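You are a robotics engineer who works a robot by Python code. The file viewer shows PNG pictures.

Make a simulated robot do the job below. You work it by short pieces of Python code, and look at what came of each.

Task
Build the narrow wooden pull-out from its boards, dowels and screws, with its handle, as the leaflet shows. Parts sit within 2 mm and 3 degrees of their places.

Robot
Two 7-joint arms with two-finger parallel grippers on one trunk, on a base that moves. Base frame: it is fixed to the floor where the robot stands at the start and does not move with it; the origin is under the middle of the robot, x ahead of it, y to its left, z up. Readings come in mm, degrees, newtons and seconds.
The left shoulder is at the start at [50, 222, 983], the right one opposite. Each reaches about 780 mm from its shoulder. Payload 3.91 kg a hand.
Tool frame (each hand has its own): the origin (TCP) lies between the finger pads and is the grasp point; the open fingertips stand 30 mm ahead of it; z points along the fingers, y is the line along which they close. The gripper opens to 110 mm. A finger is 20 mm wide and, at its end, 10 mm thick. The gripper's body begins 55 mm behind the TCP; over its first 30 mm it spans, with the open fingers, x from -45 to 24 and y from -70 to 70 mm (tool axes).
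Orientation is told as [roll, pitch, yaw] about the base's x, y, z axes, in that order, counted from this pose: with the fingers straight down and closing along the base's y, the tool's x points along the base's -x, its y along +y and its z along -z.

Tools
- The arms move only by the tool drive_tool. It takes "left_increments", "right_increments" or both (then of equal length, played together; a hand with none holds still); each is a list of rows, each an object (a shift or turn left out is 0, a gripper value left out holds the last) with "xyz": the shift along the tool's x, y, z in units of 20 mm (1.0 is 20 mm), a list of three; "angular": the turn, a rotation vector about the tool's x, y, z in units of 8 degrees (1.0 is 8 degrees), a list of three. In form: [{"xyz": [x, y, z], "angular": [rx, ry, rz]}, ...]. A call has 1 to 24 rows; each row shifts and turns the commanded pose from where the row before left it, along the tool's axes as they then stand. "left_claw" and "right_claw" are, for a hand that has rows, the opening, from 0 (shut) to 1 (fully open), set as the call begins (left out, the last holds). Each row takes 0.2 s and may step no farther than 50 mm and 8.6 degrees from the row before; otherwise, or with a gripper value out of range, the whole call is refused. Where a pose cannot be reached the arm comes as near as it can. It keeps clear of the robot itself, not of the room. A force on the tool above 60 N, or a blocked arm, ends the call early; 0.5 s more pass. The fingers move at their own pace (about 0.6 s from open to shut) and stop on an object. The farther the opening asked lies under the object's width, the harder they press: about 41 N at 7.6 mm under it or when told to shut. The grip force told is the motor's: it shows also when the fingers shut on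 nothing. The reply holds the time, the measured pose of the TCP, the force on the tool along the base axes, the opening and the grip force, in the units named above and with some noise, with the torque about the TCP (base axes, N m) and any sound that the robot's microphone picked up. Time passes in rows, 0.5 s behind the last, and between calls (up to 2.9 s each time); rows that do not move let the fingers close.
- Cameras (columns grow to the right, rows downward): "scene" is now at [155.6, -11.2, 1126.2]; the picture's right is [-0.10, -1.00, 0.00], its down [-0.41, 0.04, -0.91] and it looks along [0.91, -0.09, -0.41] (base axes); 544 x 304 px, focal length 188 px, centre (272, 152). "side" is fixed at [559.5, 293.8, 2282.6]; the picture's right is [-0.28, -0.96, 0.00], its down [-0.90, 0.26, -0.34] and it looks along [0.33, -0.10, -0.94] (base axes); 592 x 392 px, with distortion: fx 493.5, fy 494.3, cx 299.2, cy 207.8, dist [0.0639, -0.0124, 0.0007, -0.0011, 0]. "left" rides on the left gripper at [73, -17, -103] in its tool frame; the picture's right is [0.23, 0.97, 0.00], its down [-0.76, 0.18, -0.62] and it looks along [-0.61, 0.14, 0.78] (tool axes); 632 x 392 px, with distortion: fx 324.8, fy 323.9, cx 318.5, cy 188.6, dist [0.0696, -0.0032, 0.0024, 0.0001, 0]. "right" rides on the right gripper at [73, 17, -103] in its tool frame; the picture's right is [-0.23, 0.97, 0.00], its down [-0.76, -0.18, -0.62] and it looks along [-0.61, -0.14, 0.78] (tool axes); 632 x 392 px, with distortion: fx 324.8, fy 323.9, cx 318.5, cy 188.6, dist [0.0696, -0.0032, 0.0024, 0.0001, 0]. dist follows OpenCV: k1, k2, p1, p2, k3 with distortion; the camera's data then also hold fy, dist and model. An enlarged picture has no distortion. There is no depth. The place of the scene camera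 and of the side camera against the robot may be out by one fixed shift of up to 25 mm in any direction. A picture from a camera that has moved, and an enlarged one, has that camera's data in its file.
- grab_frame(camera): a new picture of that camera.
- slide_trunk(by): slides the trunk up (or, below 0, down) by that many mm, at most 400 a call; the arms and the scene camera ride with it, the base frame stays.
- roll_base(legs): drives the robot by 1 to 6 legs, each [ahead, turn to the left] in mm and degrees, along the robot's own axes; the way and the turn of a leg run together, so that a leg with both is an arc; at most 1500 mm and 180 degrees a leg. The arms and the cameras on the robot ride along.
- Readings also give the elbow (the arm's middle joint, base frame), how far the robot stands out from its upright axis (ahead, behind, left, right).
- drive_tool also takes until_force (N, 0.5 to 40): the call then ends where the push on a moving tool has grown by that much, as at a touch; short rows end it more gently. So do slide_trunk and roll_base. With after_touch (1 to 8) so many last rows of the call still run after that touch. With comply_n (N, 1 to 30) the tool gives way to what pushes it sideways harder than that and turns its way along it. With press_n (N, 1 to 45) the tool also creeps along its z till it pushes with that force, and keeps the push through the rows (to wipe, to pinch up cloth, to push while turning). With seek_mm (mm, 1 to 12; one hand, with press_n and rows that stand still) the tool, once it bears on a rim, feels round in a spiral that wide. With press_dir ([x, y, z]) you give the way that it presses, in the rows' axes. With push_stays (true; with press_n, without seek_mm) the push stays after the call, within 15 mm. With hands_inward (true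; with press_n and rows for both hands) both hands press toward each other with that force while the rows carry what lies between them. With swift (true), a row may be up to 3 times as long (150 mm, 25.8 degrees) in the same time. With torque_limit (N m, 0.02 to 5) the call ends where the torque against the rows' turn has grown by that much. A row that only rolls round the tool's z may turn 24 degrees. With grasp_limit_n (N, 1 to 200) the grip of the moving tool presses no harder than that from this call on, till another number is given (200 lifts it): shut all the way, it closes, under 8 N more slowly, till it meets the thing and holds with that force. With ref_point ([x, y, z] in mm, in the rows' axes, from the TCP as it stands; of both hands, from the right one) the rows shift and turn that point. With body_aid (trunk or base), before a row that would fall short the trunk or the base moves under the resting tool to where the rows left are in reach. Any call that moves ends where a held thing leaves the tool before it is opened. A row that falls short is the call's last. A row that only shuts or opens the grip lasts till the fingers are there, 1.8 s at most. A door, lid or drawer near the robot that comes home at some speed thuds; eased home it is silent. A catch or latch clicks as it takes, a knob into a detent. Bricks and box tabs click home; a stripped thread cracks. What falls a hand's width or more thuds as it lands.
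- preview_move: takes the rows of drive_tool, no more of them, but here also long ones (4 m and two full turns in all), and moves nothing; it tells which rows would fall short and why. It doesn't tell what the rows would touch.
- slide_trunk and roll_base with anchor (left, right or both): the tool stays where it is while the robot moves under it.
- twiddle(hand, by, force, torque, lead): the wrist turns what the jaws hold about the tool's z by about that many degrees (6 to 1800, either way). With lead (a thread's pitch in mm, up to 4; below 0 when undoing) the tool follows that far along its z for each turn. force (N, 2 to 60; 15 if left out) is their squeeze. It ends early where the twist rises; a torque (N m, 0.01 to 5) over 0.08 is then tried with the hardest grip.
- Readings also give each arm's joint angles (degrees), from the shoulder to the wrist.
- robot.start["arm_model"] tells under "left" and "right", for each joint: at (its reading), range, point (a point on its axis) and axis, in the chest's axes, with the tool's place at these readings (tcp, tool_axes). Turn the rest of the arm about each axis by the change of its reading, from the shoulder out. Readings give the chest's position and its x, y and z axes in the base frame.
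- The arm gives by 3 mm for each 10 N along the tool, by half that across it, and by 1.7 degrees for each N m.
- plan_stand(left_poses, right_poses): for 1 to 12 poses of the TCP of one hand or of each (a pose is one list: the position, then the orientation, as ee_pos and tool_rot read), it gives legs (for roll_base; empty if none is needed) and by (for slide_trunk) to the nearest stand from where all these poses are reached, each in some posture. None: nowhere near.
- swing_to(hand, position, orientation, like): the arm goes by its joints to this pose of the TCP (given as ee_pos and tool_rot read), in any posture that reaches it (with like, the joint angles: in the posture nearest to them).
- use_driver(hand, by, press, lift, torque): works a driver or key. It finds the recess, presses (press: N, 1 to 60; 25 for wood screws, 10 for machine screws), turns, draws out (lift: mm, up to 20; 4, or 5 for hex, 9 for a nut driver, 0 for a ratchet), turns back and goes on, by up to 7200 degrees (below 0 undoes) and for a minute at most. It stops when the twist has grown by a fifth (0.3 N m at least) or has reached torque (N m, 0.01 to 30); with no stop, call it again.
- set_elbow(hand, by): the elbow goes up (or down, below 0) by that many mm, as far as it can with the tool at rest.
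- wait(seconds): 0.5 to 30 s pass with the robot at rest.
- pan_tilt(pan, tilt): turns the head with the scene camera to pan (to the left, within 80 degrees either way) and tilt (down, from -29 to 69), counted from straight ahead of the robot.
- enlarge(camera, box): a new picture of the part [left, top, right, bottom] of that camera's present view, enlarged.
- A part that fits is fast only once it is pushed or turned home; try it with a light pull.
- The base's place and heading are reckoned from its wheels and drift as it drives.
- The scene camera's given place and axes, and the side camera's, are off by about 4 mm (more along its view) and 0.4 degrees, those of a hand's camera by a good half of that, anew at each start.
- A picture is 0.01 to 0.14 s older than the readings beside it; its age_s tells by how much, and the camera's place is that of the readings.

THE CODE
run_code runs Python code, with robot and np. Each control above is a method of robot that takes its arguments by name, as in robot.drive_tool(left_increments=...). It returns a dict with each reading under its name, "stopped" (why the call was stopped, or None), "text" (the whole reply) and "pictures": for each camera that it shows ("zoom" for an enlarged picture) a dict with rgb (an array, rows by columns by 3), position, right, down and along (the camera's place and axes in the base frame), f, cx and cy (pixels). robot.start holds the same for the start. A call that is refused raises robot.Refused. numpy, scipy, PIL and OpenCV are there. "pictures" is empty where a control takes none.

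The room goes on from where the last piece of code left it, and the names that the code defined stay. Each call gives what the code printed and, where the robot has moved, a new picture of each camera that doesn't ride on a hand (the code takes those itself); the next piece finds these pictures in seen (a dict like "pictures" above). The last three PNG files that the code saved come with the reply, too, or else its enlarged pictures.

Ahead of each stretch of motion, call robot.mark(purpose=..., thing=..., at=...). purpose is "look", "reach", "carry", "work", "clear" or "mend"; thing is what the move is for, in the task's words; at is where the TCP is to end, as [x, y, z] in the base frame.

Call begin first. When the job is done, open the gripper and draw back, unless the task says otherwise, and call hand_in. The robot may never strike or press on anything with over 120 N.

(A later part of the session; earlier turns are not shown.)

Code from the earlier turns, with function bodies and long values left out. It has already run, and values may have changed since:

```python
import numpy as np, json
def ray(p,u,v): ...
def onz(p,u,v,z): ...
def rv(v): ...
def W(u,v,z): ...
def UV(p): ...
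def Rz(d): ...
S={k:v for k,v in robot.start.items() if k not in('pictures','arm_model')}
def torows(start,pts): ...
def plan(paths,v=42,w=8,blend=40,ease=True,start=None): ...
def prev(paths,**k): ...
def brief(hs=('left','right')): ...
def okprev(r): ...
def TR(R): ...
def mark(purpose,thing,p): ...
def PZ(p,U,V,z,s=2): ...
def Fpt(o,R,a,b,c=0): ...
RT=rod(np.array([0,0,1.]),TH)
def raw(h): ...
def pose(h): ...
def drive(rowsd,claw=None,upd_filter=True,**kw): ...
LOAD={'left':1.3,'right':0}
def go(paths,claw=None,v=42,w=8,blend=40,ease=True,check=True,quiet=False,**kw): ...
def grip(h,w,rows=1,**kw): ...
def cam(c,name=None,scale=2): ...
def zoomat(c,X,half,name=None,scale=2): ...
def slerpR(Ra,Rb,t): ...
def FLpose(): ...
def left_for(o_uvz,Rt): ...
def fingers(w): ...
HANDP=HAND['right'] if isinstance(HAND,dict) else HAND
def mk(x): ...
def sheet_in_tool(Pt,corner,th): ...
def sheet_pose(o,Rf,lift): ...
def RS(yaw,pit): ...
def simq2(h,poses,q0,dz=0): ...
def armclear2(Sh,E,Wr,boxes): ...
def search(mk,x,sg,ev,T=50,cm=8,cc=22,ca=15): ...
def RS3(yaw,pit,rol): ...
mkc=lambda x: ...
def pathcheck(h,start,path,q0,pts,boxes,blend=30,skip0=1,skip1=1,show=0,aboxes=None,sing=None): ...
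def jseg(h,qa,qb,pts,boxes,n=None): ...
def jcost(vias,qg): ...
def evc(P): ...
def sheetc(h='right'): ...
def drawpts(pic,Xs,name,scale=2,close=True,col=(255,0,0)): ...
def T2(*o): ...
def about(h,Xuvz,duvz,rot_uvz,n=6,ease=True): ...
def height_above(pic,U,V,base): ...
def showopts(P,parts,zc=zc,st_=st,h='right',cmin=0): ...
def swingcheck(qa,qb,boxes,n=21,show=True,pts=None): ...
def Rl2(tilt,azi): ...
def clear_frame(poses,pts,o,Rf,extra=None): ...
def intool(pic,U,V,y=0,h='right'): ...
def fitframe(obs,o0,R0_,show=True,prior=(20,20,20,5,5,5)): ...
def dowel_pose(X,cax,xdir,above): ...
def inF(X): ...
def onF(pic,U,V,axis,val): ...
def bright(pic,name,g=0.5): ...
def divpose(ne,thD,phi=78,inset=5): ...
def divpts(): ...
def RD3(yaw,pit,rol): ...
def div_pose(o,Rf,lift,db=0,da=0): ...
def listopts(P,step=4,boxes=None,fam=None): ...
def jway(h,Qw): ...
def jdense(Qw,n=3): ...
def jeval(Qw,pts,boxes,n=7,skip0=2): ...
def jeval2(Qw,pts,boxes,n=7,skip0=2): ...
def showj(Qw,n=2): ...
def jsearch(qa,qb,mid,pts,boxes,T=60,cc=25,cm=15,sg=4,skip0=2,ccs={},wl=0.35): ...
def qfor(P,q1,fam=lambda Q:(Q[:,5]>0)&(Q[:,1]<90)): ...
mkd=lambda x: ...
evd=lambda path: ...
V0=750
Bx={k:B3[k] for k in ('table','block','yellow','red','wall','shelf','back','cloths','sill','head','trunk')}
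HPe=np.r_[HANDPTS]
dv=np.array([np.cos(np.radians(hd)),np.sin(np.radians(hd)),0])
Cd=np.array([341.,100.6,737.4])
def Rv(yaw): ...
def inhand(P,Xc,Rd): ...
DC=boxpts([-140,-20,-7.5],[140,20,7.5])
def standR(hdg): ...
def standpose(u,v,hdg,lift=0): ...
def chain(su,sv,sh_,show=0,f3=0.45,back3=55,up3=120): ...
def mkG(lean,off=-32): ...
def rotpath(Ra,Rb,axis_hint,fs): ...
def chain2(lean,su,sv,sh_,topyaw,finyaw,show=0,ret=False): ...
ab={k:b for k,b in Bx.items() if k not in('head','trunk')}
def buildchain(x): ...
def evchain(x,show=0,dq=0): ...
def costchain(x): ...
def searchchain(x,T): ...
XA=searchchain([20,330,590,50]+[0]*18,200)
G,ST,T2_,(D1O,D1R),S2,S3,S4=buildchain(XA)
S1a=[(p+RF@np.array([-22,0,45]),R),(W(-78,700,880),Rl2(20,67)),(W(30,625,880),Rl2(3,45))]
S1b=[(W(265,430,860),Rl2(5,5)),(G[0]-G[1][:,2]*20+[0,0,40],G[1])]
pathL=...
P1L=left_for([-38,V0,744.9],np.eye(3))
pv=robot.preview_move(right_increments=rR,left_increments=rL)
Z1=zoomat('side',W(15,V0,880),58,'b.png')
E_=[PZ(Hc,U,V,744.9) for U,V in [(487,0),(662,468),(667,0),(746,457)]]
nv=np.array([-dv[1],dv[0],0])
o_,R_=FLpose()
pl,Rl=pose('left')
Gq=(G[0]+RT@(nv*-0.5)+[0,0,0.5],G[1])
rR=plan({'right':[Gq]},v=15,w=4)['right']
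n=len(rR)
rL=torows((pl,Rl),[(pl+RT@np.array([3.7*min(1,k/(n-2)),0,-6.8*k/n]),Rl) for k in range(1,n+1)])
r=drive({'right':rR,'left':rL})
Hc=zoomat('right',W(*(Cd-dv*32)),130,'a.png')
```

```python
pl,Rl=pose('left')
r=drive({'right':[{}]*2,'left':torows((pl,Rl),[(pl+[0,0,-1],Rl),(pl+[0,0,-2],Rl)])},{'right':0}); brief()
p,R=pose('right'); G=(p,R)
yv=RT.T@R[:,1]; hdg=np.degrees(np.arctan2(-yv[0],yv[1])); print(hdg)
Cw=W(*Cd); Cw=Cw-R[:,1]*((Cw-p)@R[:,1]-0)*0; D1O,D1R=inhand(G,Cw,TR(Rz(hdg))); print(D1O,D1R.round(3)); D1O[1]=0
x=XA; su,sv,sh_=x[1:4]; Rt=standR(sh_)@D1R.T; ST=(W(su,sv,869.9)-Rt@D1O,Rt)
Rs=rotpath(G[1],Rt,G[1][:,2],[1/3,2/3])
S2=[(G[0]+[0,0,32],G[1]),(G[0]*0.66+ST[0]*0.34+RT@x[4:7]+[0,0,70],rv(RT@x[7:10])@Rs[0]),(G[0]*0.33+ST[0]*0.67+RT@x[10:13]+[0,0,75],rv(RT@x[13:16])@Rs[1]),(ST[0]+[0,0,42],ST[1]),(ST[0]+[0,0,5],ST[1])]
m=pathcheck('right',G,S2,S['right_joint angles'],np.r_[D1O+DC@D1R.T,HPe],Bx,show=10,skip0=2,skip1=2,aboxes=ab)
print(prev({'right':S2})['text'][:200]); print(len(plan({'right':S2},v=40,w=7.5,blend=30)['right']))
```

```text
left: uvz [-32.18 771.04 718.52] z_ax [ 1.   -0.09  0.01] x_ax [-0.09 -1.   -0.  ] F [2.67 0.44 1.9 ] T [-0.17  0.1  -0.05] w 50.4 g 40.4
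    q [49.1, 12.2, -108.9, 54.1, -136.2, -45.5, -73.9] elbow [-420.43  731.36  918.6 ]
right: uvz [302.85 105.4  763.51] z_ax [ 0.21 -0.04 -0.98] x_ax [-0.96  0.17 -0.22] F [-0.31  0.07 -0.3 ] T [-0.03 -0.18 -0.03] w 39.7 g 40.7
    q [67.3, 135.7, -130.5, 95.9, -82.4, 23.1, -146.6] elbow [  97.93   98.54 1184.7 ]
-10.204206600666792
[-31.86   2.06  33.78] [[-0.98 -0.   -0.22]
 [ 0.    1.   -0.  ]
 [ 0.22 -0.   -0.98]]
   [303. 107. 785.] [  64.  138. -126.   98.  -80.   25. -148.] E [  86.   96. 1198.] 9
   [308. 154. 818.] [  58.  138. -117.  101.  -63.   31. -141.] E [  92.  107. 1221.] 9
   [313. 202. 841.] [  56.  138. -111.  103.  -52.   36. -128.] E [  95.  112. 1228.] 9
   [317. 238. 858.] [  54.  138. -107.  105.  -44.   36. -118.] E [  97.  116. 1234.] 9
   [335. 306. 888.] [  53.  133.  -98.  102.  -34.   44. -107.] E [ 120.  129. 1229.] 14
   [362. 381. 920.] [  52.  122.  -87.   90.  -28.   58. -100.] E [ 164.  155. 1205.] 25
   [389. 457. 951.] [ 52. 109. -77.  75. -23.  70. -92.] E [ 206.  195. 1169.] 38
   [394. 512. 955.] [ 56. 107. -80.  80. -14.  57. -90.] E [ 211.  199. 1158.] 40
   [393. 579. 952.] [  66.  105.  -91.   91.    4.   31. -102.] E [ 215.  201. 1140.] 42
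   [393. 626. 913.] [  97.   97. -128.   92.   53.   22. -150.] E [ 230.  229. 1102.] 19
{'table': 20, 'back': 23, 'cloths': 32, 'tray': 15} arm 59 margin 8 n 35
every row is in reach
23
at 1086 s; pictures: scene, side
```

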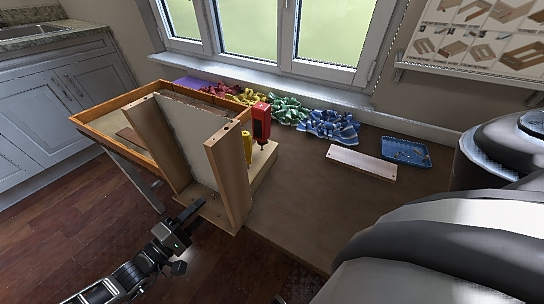

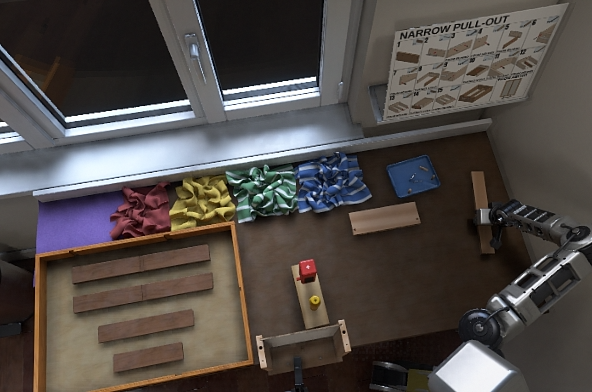

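```python
S2=[(G[0]+[0,0,40],G[1]),(S2[1][0]+[0,0,20],S2[1][1]),(S2[2][0]+[0,0,10],S2[2][1]),(ST[0]+[0,0,48],ST[1]),(ST[0]+[0,0,8],ST[1])]
m=pathcheck('right',G,S2,S['right_joint angles'],np.r_[D1O+DC@D1R.T,HPe],Bx,show=4,skip0=2,skip1=2,aboxes=ab)
assert m[0]>3 and m[1]>18
mark('carry','divider',ST[0]); LOAD['right']=1.1
r=go({'right':S2},v=40,w=7.5,blend=30); print(r['text'][:100])
def divc(O,Rr):
    p,R=pose('right'); return [p+R@(O+Rr@np.array([l,w,n])) for l in (-140,140) for w in (-20,20) for n in (-7.5,7.5)]
Za=zoomat('side',W(su,sv,870),52); drawpts(Za,divc(D1O,D1R),'a.png'); Zb=zoomat('scene',W(su,sv,870),75); drawpts(Zb,divc(D1O,D1R),'b.png'); Hc=cam('right'); drawpts(Hc,divc(D1O,D1R),'c.png')
```

```text
[303. 106. 785.] [  64.  138. -126.   98.  -80.   25. -149.] E [  86.   96. 1198.] 9
   [317. 235. 875.] [  43.  138. -104.  105.  -29.   34. -130.] E [ 105.  140. 1266.] 9
   [389. 457. 961.] [ 30. 113. -66.  75. -10.  69. -99.] E [ 207.  214. 1205.] 34
   [393. 626. 916.] [  71.   96. -105.   92.   60.   24. -154.] E [ 233.  235. 1116.] 18
{'table': 39, 'back': 36, 'cloths': 32, 'tray': 21} arm 59 margin 8 n 35
right: uvz [395.99 623.73 916.5 ] z_ax [ 0.21  0.95 -0.21] x_ax [0.05 0.21 0.98] F [ 1.17  0.41 -1.  ] T [ 0.01 -0.04 -0.03] w 39.7 g 40.7
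    q [103.4, 97.9, -132.7, 91.3, 48.4, 21.1, -145.7] elbow [ 224.45  225.68 1098.4 ]
t: 1091.8
left_ee_pos: [622.5, 287.8, 719.7]
left_tool_rot: [-90.4, -0.2, 79.9]
left_ft_force: [1.8,
at 1093 s; pictures: scene, side, a.png, b.png, c.png
```

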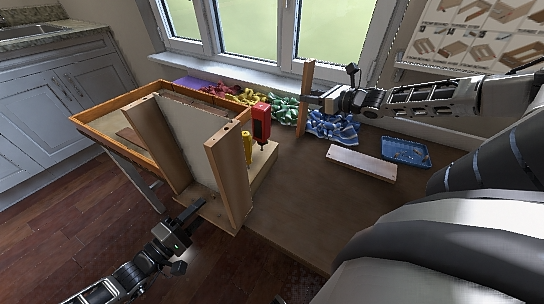

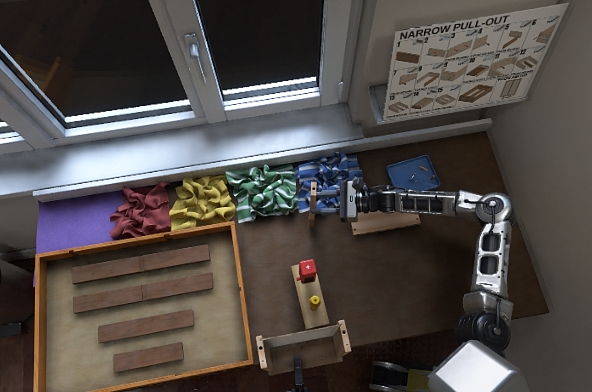

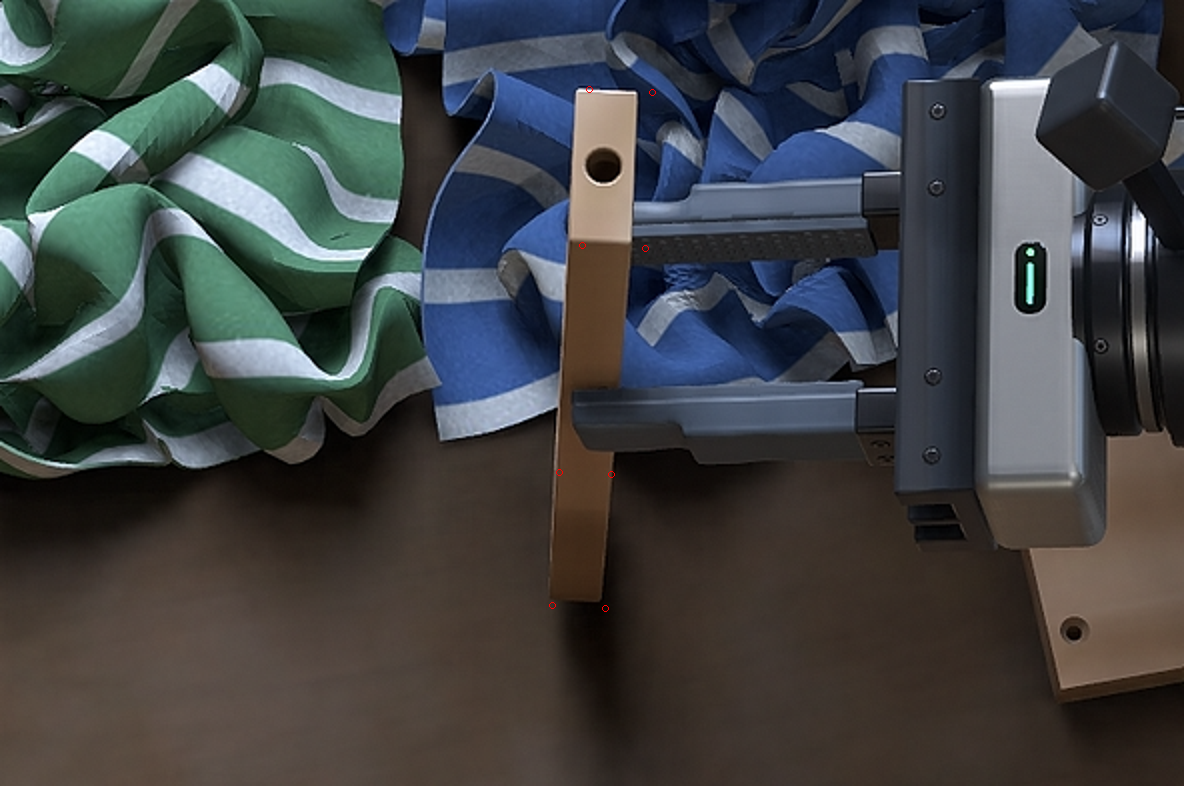

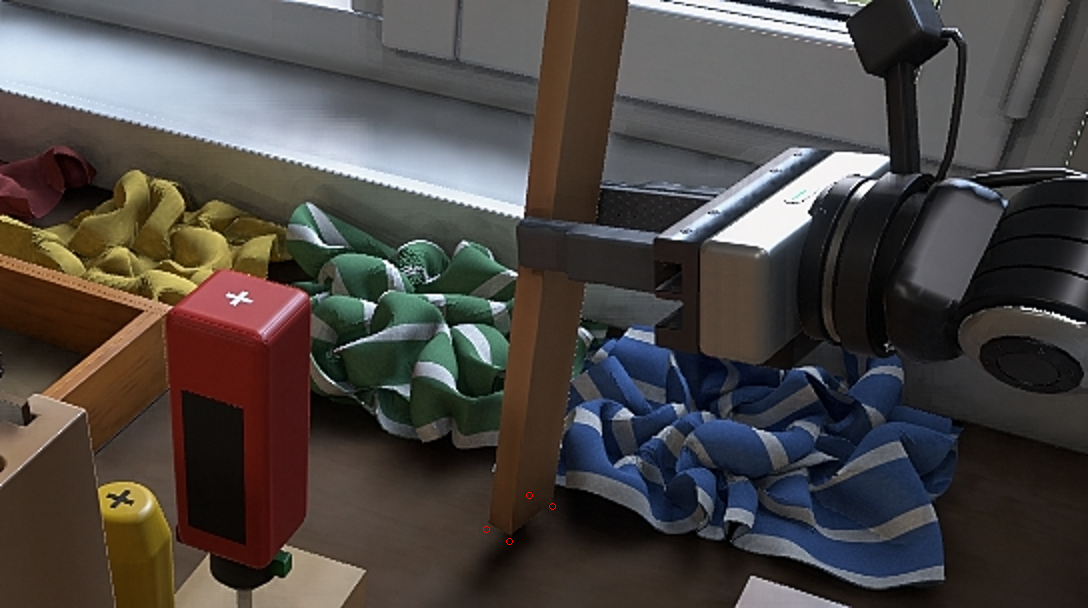

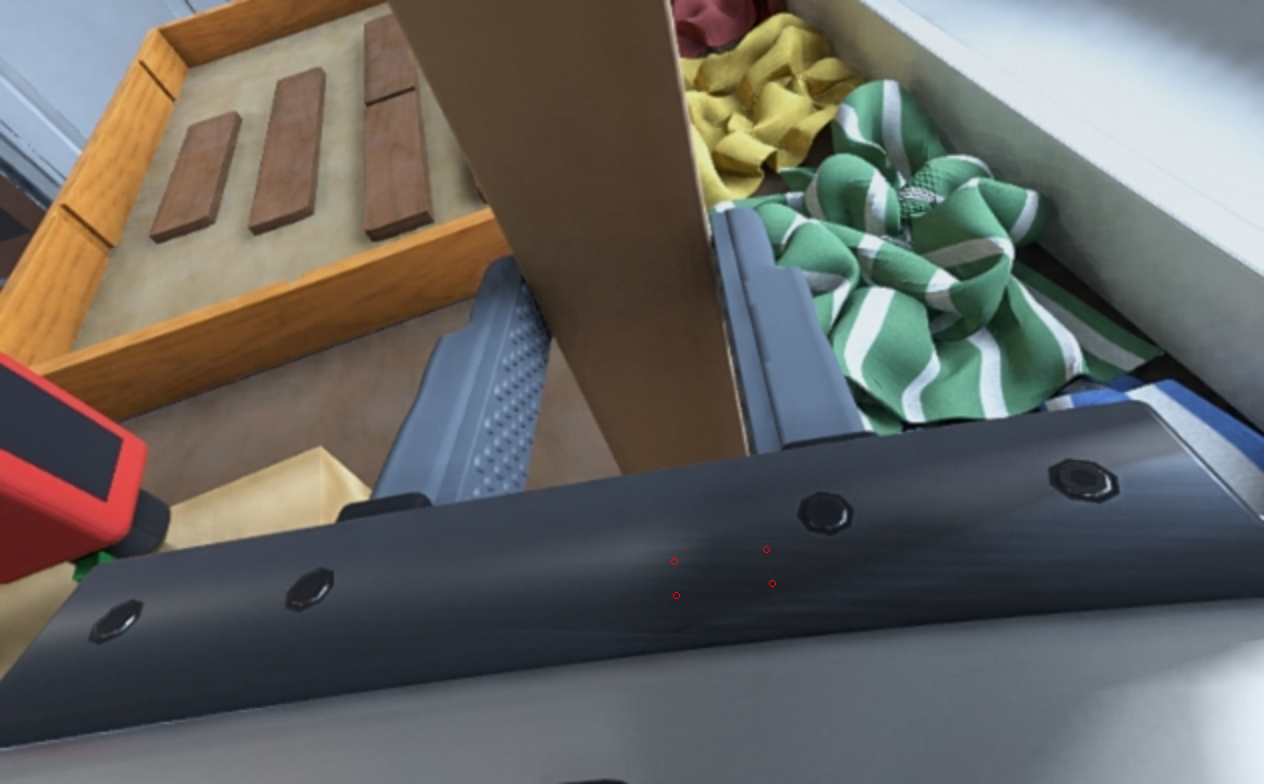

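```python
Zc=zoomat('scene',W(su,sv,1015),18,'a.png'); Ze=zoomat('scene',W(su,sv,745),18,'b.png'); bright(Ze,'b.png',0.7)
p,R=pose('right'); print('model axis',(RT.T@R@D1R[:,0]).round(4),[UV(x).round(1) for x in divc(D1O,D1R)])
```

```text
model axis [-0.  0. -1.] [array([ 384.4,  660.6, 1018.3]), array([ 381.1,  646. , 1018.2]), array([ 423.4,  651.8, 1018.1]), array([ 420.1,  637.2, 1018. ]), array([383. , 661.5, 738.3]), array([379.7, 646.9, 738.2]), array([422. , 652.6, 738.1]), array([418.7, 638. , 738. ])]
at 1095 s; pictures: a.png, b.png
```

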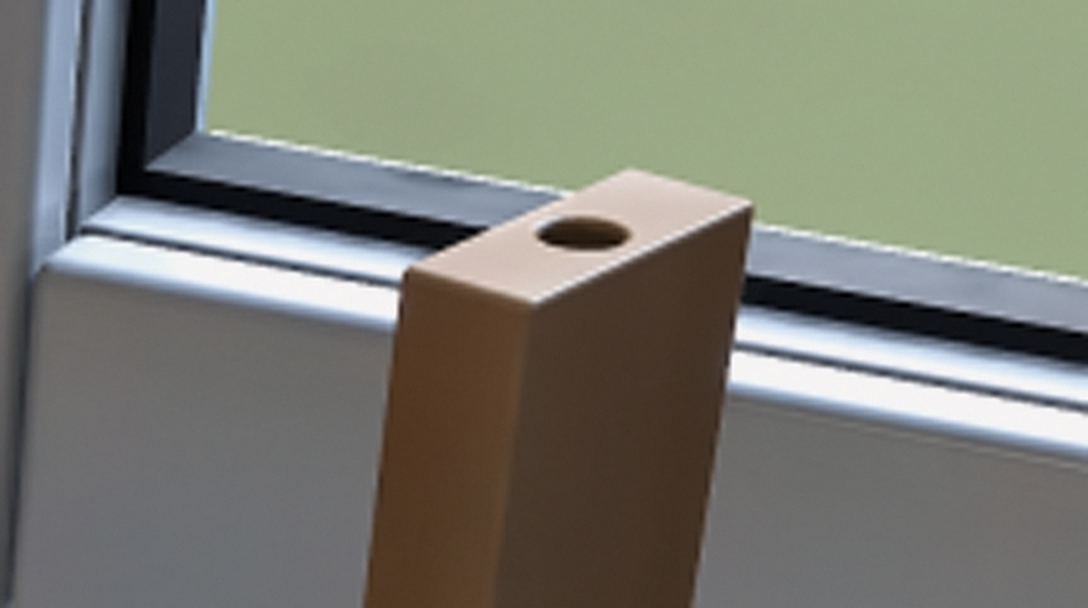

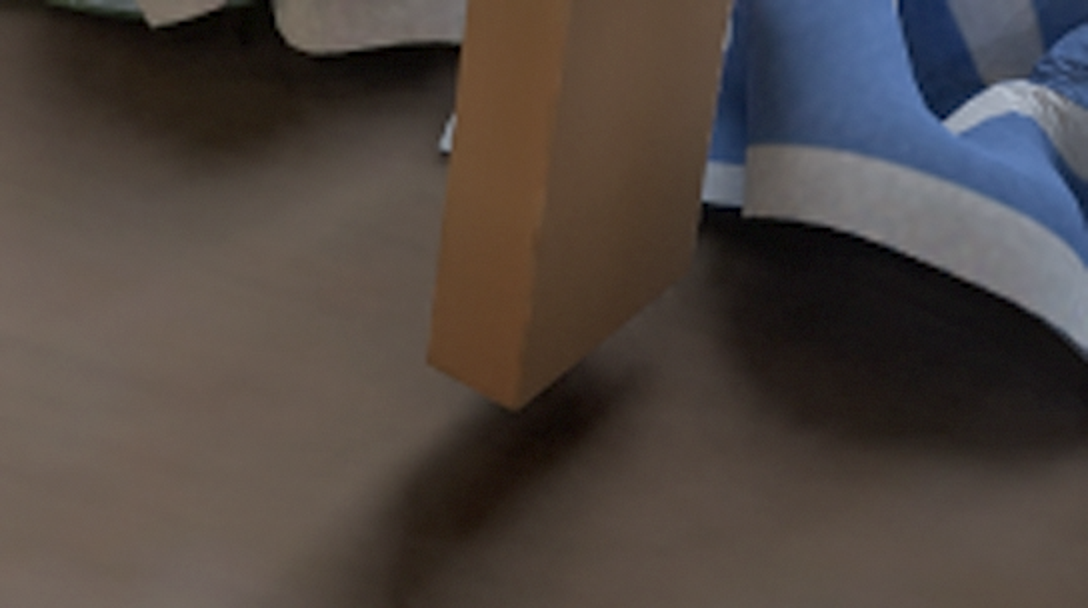

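```python
t1=T2((Za,569,240),(Zc,405,268)); t2=T2((Za,631,242),(Zc,531,305)); f1=T2((Za,549,599),(Ze,427,361)); f2=T2((Za,602,602),(Ze,516,411)); th_=T2((Za,603,165),(Zc,582,232))
for x_ in (t1,t2,f1,f2,th_): print(x_[0].round(1),x_[1])
d=(t1[0]+t2[0]-f1[0]-f2[0])/2; print(d, 'along N',d@[np.cos(np.radians(sh_)),np.sin(np.radians(sh_)),0],'along W',d@[-np.sin(np.radians(sh_)),np.cos(np.radians(sh_)),0])
```

```text
[ 386.2  662.5 1019.9] [1.21, 1.21]
[ 383.1  648.3 1019.8] [1.0, 1.0]
[384.6 661.9 741.2] [0.72, 0.72]
[381.  647.5 741.3] [0.43, 0.43]
[ 403.5  651.2 1020. ] [1.16, 1.16]
[  1.84   0.76 278.55] along N 1.1515213396546498 along W -1.6278676815890225
at 1095 s; pictures: none, as the robot has not moved
```

```python
p,R=pose('right')
r=drive({'right':torows((p,R),[(p+[0,0,-z_],R) for z_ in (2.5,5,7,8.5,10,11.5,13,14.5)])},until_force=2.5); brief(['right'])
ST=pose('right'); Cst=ST[0]+ST[1]@D1O; print(UV(Cst))
su,sv=402.8,653.0
Ze=zoomat('scene',W(su,sv,745),18); bright(Ze,'b.png',0.7)
def mkS3(y):
    Rtop=Rv(sh_+90); T2_=(W(su,sv,729.9+280-51)-8*Rtop[:,0],Rtop); hb=TR(Rz(sh_))[:,0]
    return [(ST[0]-hb*36+[0,0,16],ST[1]),(ST[0]-hb*55+[0,0,130]+RT@y[0:3],rv(RT@y[3:6])@slerpR(ST[1],Rtop,0.45)),(np.r_[T2_[0][:2],1062],Rtop),T2_]
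S3=mkS3(XA[16:22]); qS=np.array(S['right_joint angles'])
m=pathcheck('right',ST,S3,qS,np.r_[HANDP,fingers(62)],{'div':([su-22,sv-12,730],[su+22,sv+12,1010]),'red':Bx['red'],'sill':Bx['sill'],'shelf':Bx['shelf']},show=12,skip0=3,skip1=6,aboxes=ab)
print(prev({'right':S3})['text'][:200])
```

```text
STOPPED stopped in row 8 (right hand): the force on the tool changed by as much as was asked; the 
right: uvz [395.58 624.12 904.72] z_ax [ 0.21  0.95 -0.21] x_ax [0.05 0.21 0.98] F [-0.6  -0.05 -0.4 ] T [-0.01 -0.02  0.01] w 39.7 g 40.5
    q [99.8, 95.7, -133.2, 90.0, 56.3, 24.3, -152.4] elbow [ 232.51  235.34 1104.8 ]
[401.17 649.73 866.39]
   [391. 605. 914.] [  99.  101. -129.   93.   48.   22. -146.] E [ 221.  211. 1101.] 18
   [377. 599. 964.] [ 105.  111. -119.  110.   44.   -8. -142.] E [ 196.  174. 1088.] 28
   [369. 606. 996.] [ 113.  110. -117.  118.   41.  -31. -135.] E [ 199.  181. 1078.] 26
   [ 356.  617. 1044.] [ 118.  101. -110.  122.   43.  -60. -125.] E [ 225.  219. 1096.] 22
   [ 351.  627. 1078.] [ 121.   89. -105.  117.   51.  -81. -117.] E [ 246.  270. 1128.] 27
   [ 357.  631. 1076.] [ 121.   84. -105.  111.   58.  -86. -114.] E [ 250.  290. 1141.] 29
   [ 367.  637. 1072.] [ 121.   78. -104.   99.   68.  -91. -109.] E [ 253.  319. 1157.] 24
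   [ 373.  641. 1070.] [ 120.   74. -104.   90.   75.  -93. -107.] E [ 254.  338. 1166.] 22
   [ 383.  647. 1067.] [ 118.   67. -104.   75.   84.  -97. -105.] E [ 252.  369. 1177.] 18
   [ 392.  653. 1062.] [ 114.   60. -103.   57.   93. -102. -105.] E [ 246.  406. 1183.] 13
   [ 395.  655. 1024.] [ 109.   60. -103.   55.   96.  -98. -104.] E [ 248.  410. 1170.] 17
   [395. 655. 959.] [ 102.   63. -105.   58.   97.  -90. -103.] E [ 252.  404. 1148.] 25
{'div': 19} arm 121 margin 13 n 30
every row is in reach
at 1100 s; pictures: scene, side, b.png
```

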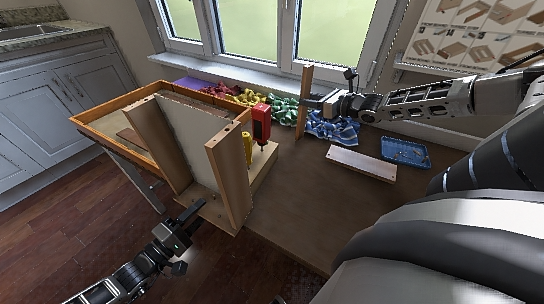

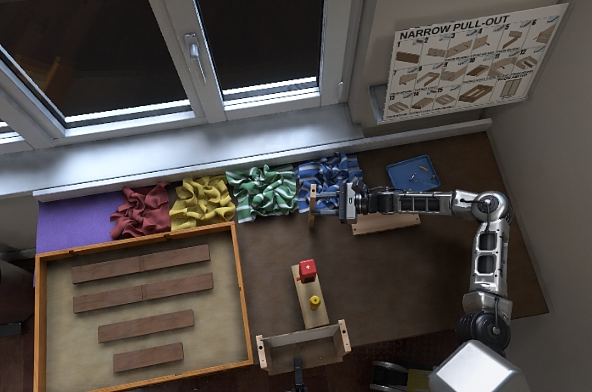

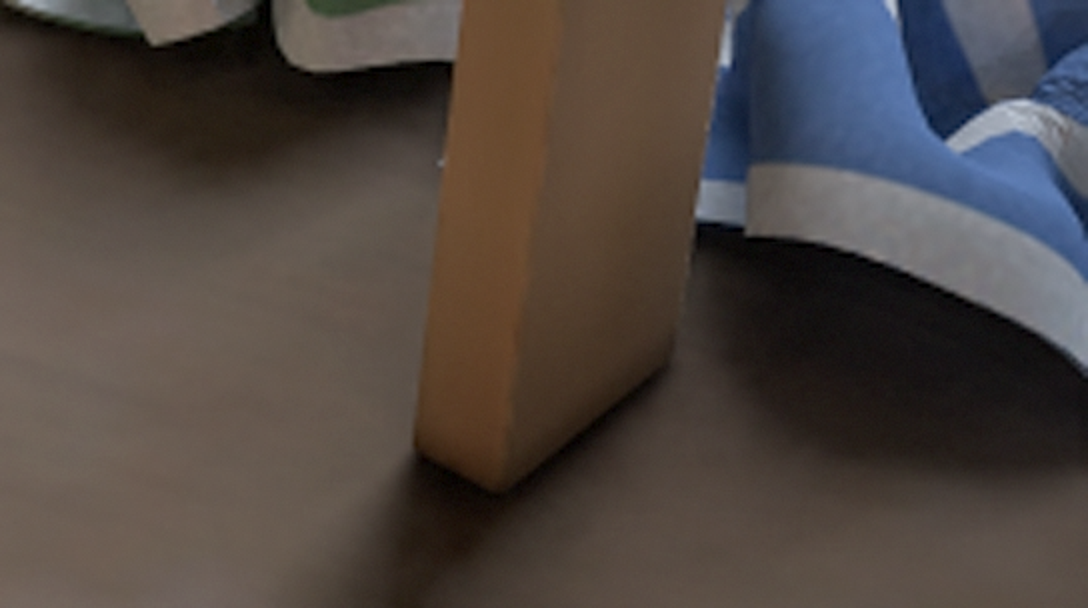

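```python
mark('clear','divider',S3[0][0]); LOAD['right']=0
grip('right',58,rows=2)
Za=zoomat('side',W(su,sv,870),52,'a.png'); Zc=zoomat('scene',W(su,sv,1008),18,'b.png')
```

```text
right width 57.4 grip 0.0 F [ 0.21 -0.08  0.2 ] T [-0.01  0.02 -0.02]
at 1101 s; pictures: scene, side, a.png, b.png
```

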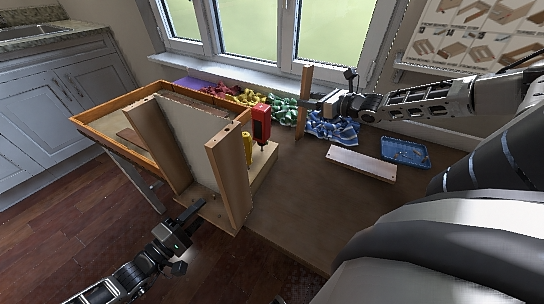

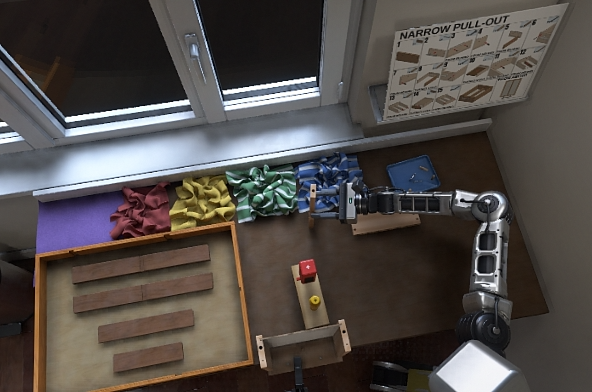

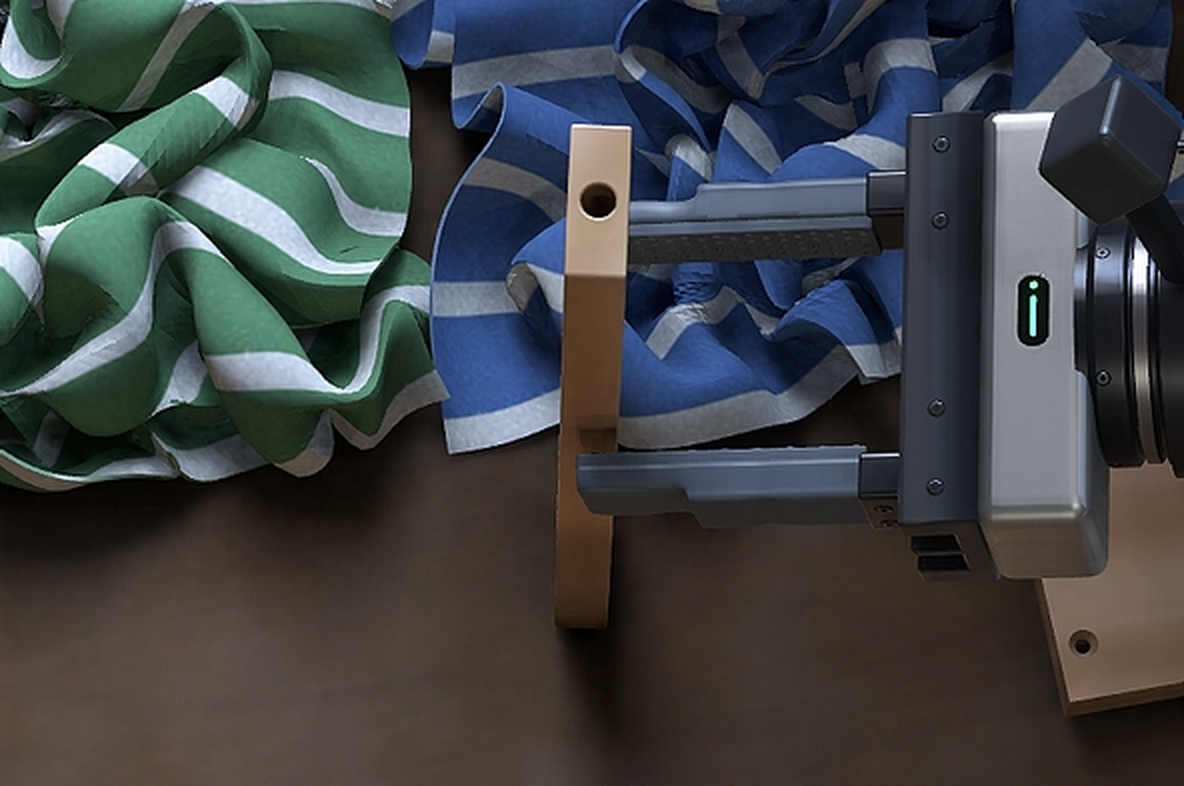

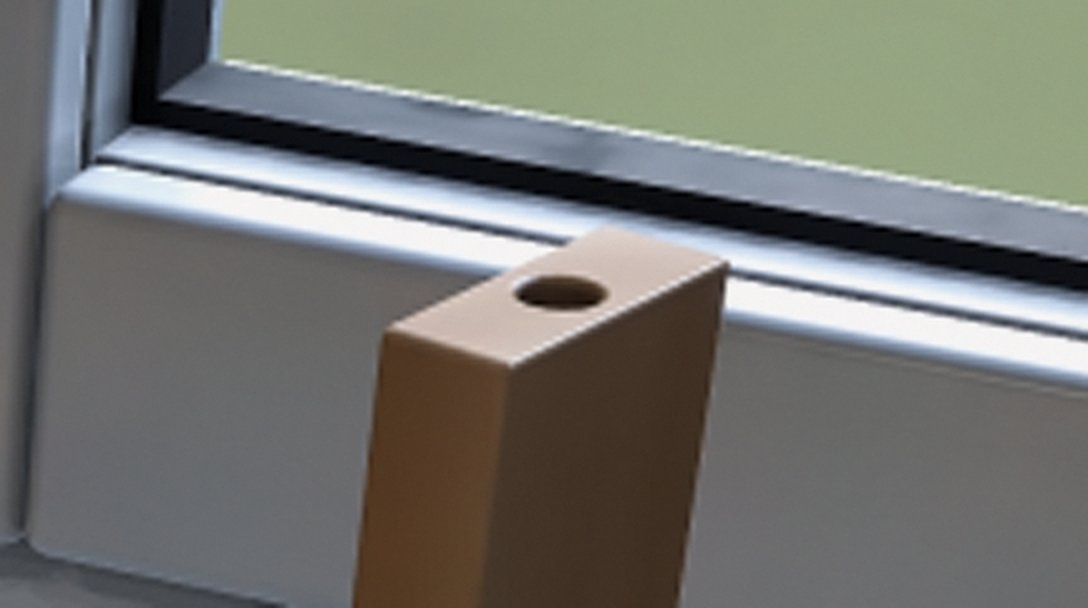

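```python
tp=T2((Za,598,200),(Zc,562,291)); print(tp, [PZ(Za,U,V,1009.9).round(1) for U,V in [(571,125),(631,126),(626,277),(565,275),(598,200)]])
su,sv=PZ(Za,598,200,1009.9)[:2]; su,sv=(su+tp[0][0])/2,(sv+tp[0][1])/2
c4=[PZ(Za,U,V,1009.9) for U,V in [(571,125),(631,126),(626,277),(565,275)]]; dW=(c4[0]+c4[1]-c4[2]-c4[3]); sh_=np.degrees(np.arctan2(dW[1],dW[0]))+90; print(su,sv,sh_)
ST=pose('right'); Rtop=Rv(sh_+90); T2_=(W(su,sv,729.9+280-51)-8*Rtop[:,0],Rtop); hb=TR(Rz(sh_))[:,0]; y=XA[16:22]
S3=[(ST[0]-hb*42+[0,0,14],ST[1]),(ST[0]-hb*62+[0,0,135]+RT@y[0:3],rv(RT@y[3:6])@slerpR(ST[1],Rtop,0.45)),(np.r_[T2_[0][:2],1068],Rtop)]
m=pathcheck('right',ST,S3,S['right_joint angles'],np.r_[HANDP,fingers(58)],{'div':([su-22,sv-12,730],[su+22,sv+12,1010])},show=6,skip0=3,skip1=0,aboxes=ab)
assert m[0]>5 and m[1]>20
mark('reach','divider',T2_[0])
r=go({'right':S3},v=26,w=6.5,blend=25)
Hc=cam('right','a.png'); Zc=zoomat('scene',W(su,sv,1030),30,'b.png')
```

```text
(array([ 403.3 ,  653.6 , 1008.58]), [1.93, 1.93]) [array([ 422.1,  658.4, 1009.9]), array([ 419.4,  644.3, 1009.9]), array([ 381.4,  652.5, 1009.9]), array([ 384.3,  666.7, 1009.9]), array([ 401.9,  655.5, 1009.9])]
402.5921416129005 654.5557016213288 77.72300521914964
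   [391. 604. 912.] [  99.  101. -130.   93.   48.   23. -147.] E [ 222.  212. 1101.] 17
   [368. 599. 994.] [ 109.  111. -114.  118.   42.  -28. -136.] E [ 195.  174. 1083.] 26
   [ 349.  617. 1076.] [ 116.   94. -101.  121.   48.  -76. -121.] E [ 238.  247. 1116.] 23
   [ 362.  631. 1079.] [ 117.   81.  -99.  104.   64.  -90. -112.] E [ 253.  306. 1148.] 25
   [ 378.  643. 1074.] [ 116.   70.  -99.   81.   79.  -98. -107.] E [ 253.  358. 1169.] 17
   [ 395.  656. 1068.] [ 111.   57.  -98.   50.   92. -105. -107.] E [ 242.  423. 1182.] 10
{'div': 20} arm 121 margin 10 n 26
right: uvz [ 395.82  656.67 1069.72] z_ax [ 0.  0. -1.] x_ax [ 0.98 -0.21  0.  ] F [-0.03  0.3  -0.5 ] T [-0.03  0.01  0.  ] w 57.4 g 0.2
    q [111.9, 57.1, -99.2, 49.3, 92.8, -104.6, -107.1] elbow [ 240.25  421.78 1185.4 ]
at 1107 s; pictures: scene, side, a.png, b.png
```

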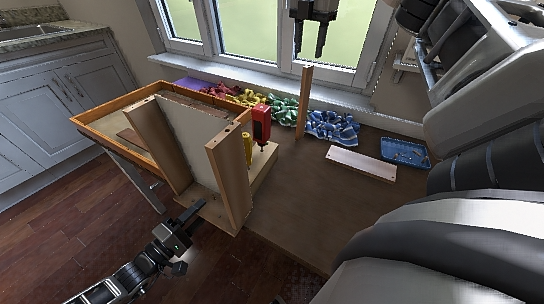

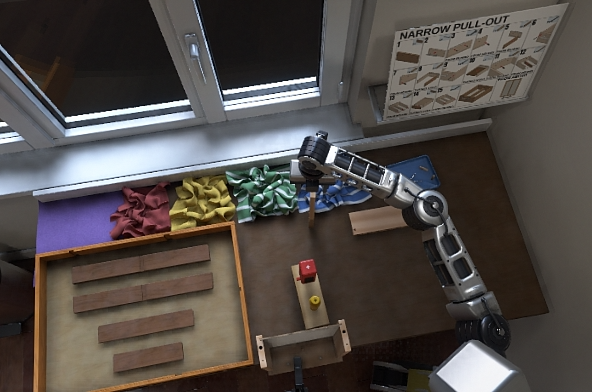

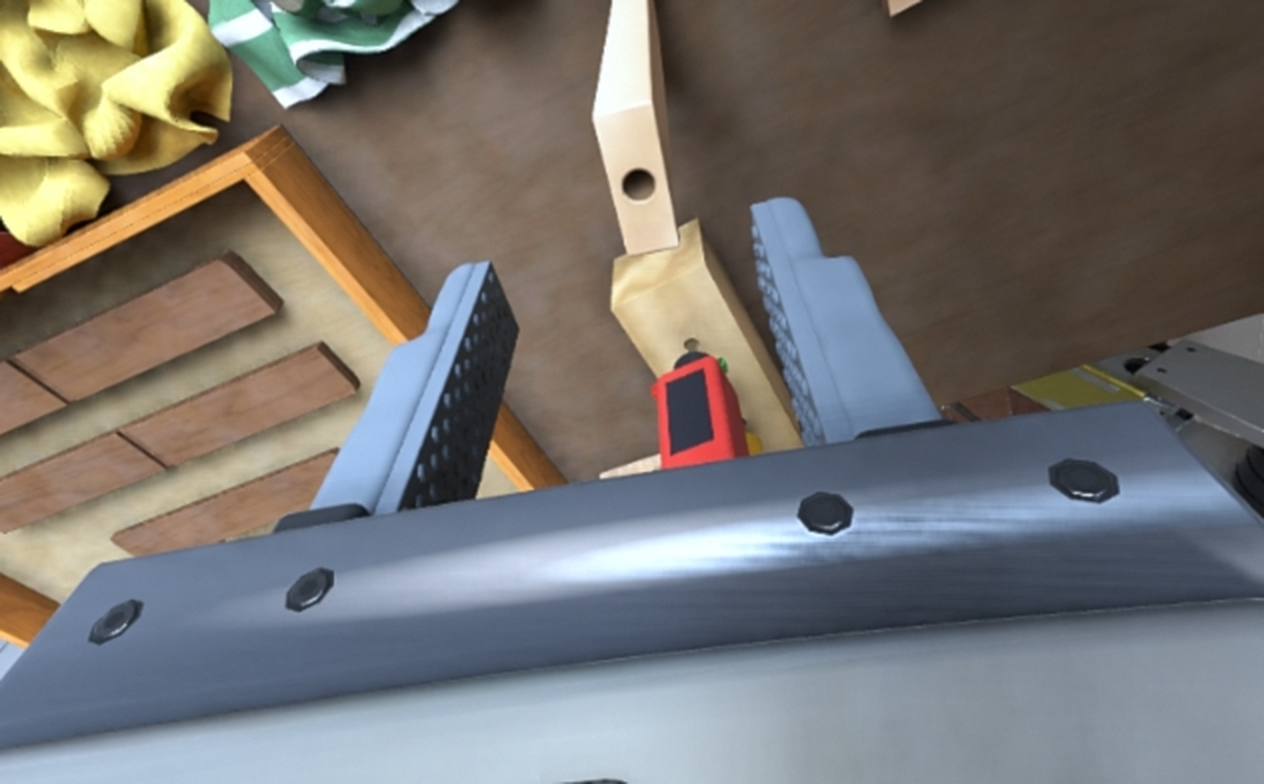

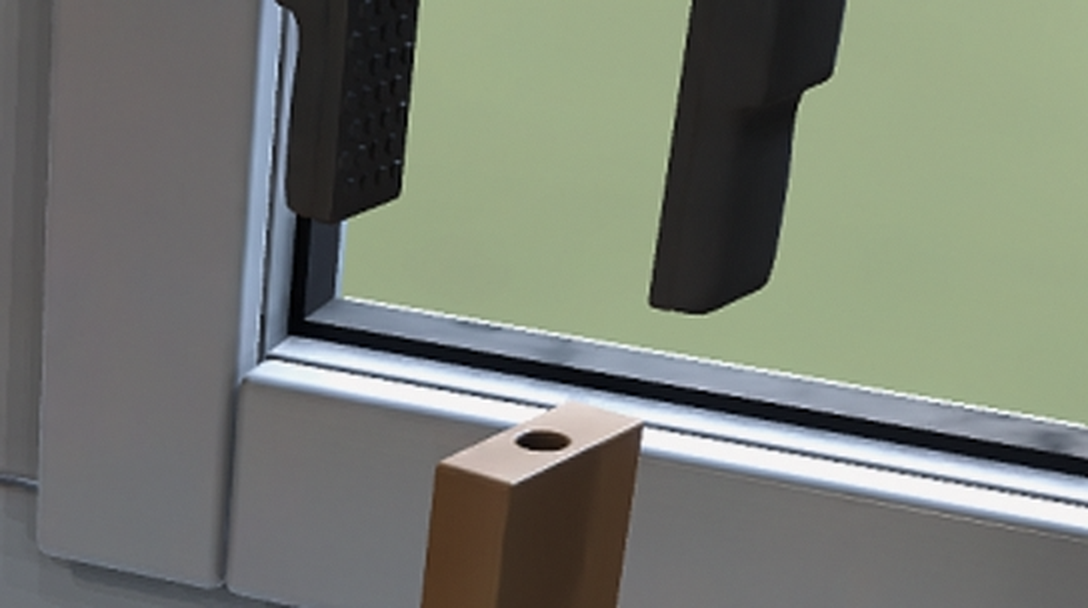

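```python
p,R=pose('right')
Hz=zoomat('right',W(su,sv,1010),60,'a.png')
for zt in (1006.9,1009.9):
    print(zt,[ (R.T@(onz(Hc,U/2,V/2,zt)-p)).round(1) for U,V in [(638,184),(592,118),(655,106),(677,246),(626,254)]])
print(T2((Hc,638,184),(Zc,543,440),(Za,598,200)))
# hand geometry from the side picture of the standing grip
ps,Rs_=ST
for nm,U,V,xx in [('tip',578,455,10),('carriage',862,455,10),('rail face',902,520,18),('rail far',908,114,18),('body',978,505,24)]:
    o,d=ray(Za,U/2,V/2); o=Rs_.T@(o-ps); d=Rs_.T@d; print(nm,(o+d*(xx-o[0])/d[0]).round(1))
```

```text
1006.9 [array([ 6.5,  4. , 62.8]), array([25.2, -3.3, 62.9]), array([24.4, 12.3, 62.9]), array([-13.2,  10.6,  62.8]), array([-12.4,  -3.9,  62.8])]
1009.9 [array([ 7.7,  4.3, 59.8]), array([26. , -2.9, 59.9]), array([25.3, 12.5, 59.9]), array([-11.7,  10.7,  59.8]), array([-10.9,  -3.5,  59.8])]
(array([ 402.5 ,  652.79, 1008.88]), [1.74, 1.11, 2.6])
tip [ 10.  -30.1  31.5]
carriage [ 10.  -31.9 -41.4]
rail face [ 18.  -52.2 -53.1]
rail far [ 18.   57.5 -52. ]
body [ 24.  -50.7 -72.8]
at 1109 s; pictures: a.png
```

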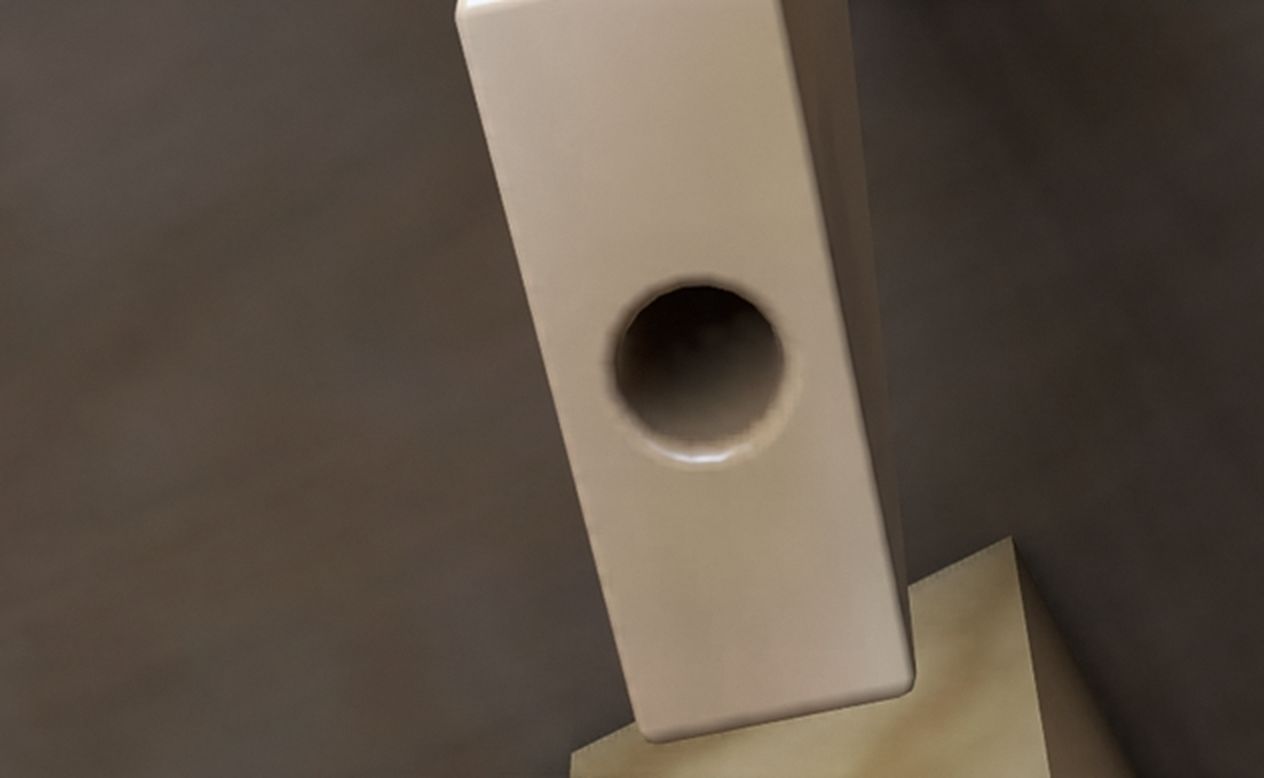

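```python
p,R=pose('right')
r=go({'right':[(p+R@np.array([0,3.9,25]),R),(p+R@np.array([0,3.9,107]),R)]},claw={'right':36},v=22,blend=15)
Hc=cam('right','a.png'); Zc=zoomat('scene',W(su,sv,975),36,'b.png')
```

```text
right: uvz [394.01 653.05 963.6 ] z_ax [ 0.  0. -1.] x_ax [ 0.98 -0.21  0.  ] F [-0.71 -1.07 -0.5 ] T [0.   0.   0.01] w 35.7 g 0.1
    q [102.9, 63.2, -104.0, 59.4, 96.2, -90.7, -103.1] elbow [ 252.71  400.41 1150.6 ]
at 1114 s; pictures: scene, side, a.png, b.png
```

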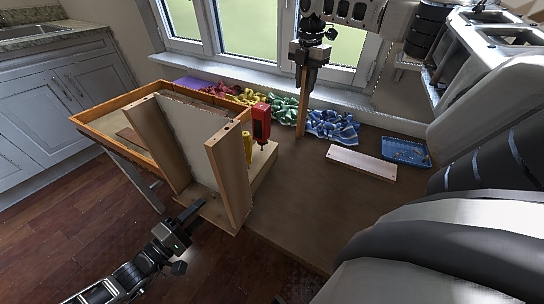

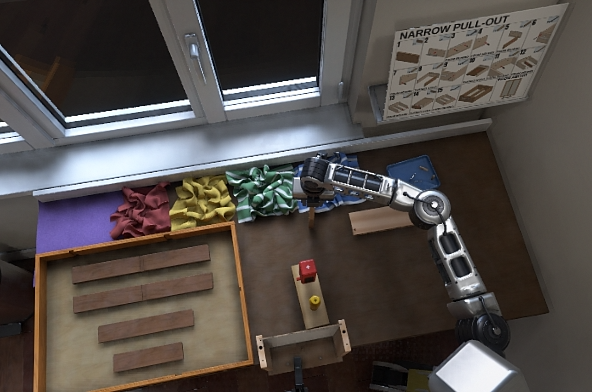

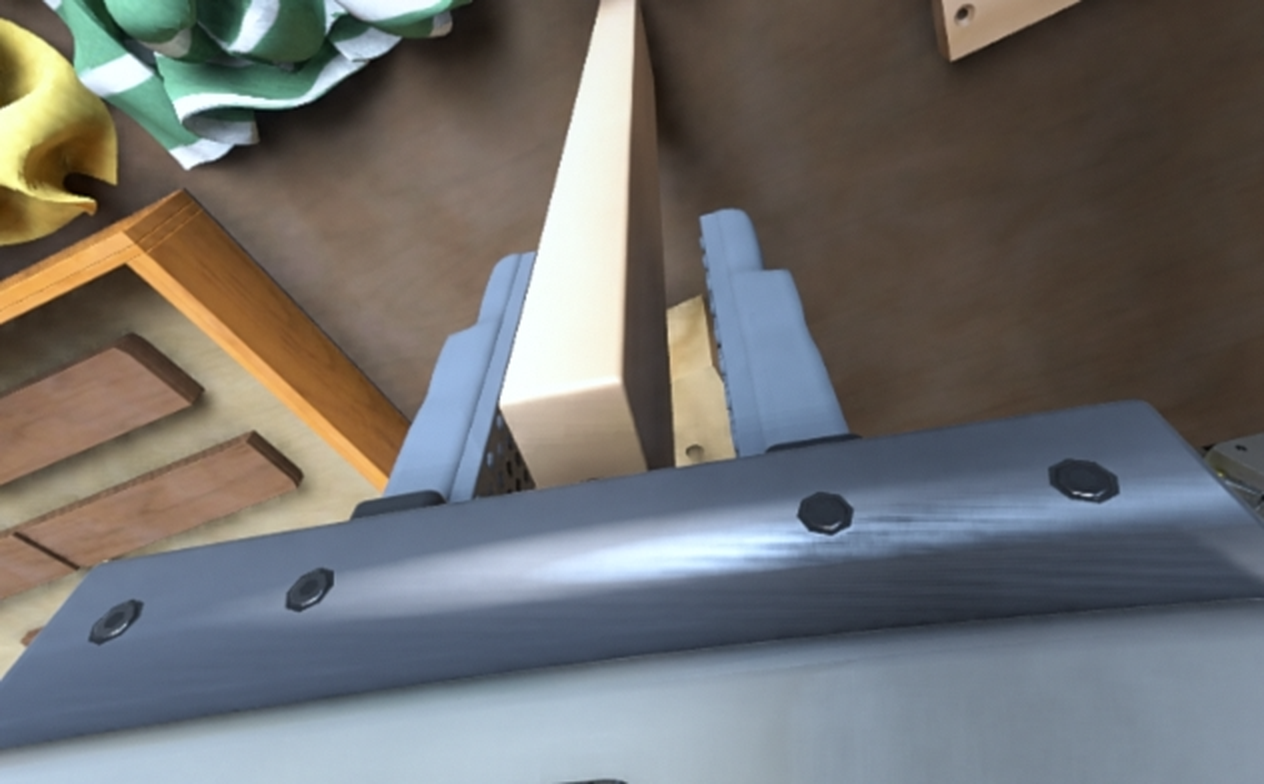

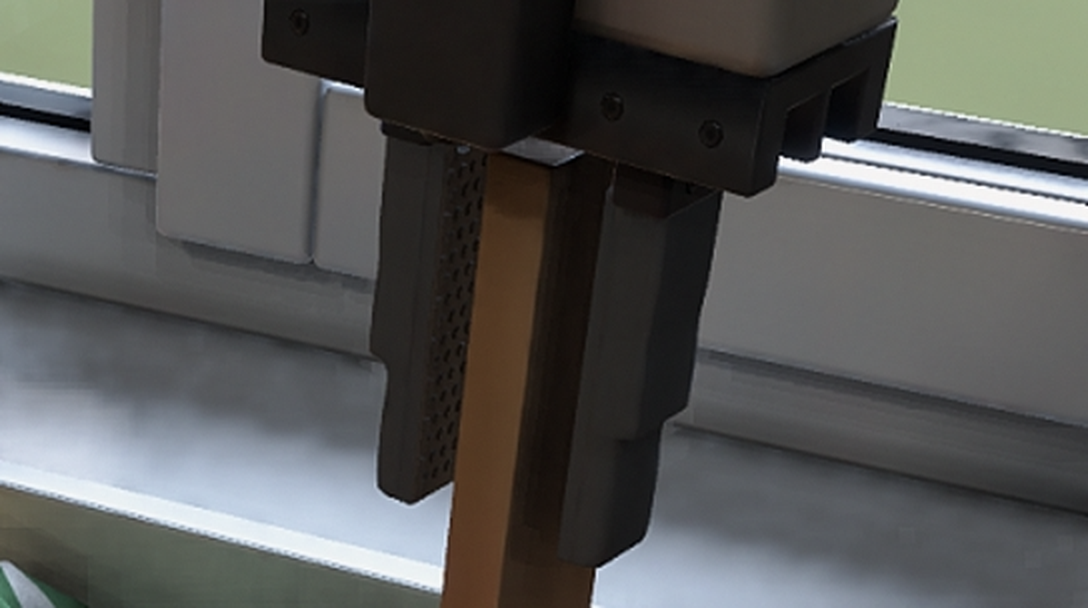

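```python
p,R=pose('right')
cc_=[R.T@(onz(Hc,U/2,V/2,1009.9)-p) for U,V in [(500,405),(622,379)]]; print(cc_)
def attool(pic,U,V,ax,val):
    o,d=ray(pic,U/2,V/2); o=R.T@(o-p); d=R.T@d; return o+d*(val-o[ax])/d[ax]
print('finger',attool(Hc,700,215,2,30),attool(Hc,440,492,2,-42),attool(Hc,768,444,2,-42))
```

```text
[array([ 27.43,  -6.97, -46.28]), array([ 28.03,   7.47, -46.3 ])]
finger [ 9.66 18.56 30.  ] [ 11.03 -22.46 -42.  ] [ 10.14  22.28 -42.  ]
at 1114 s; pictures: none, as the robot has not moved
```

```python
r=drive({'right':[{'xyz':[0,0,d_/20]} for d_ in (2.5,2.5,1.5,1,1,1,1)]},until_force=2); brief(['right'])
grip('right',0)
p,R=pose('right'); print(UV(p),UV(raw('right')[0]))
Hc=cam('right','a.png'); Zc=zoomat('scene',W(su,sv,975),36,'b.png')
```

```text
STOPPED stopped in row 7 (right hand): the force on the tool changed by as much as was asked; the 
right: uvz [394.37 653.62 954.99] z_ax [ 0. -0. -1.] x_ax [ 0.98 -0.21  0.  ] F [-0.18 -0.22 -0.2 ] T [-0.03 -0.   -0.03] w 35.7 g 0.1
    q [101.5, 63.0, -103.8, 58.8, 96.2, -89.7, -103.4] elbow [ 252.7   403.93 1145.5 ]
right width 14.6 grip 40.8 F [-0.13  0.29  0.2 ] T [-0.02 -0.01 -0.02]
[394.37 653.62 954.99] [393.75 654.16 955.1 ]
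at 1119 s; pictures: scene, side, a.png, b.png
```

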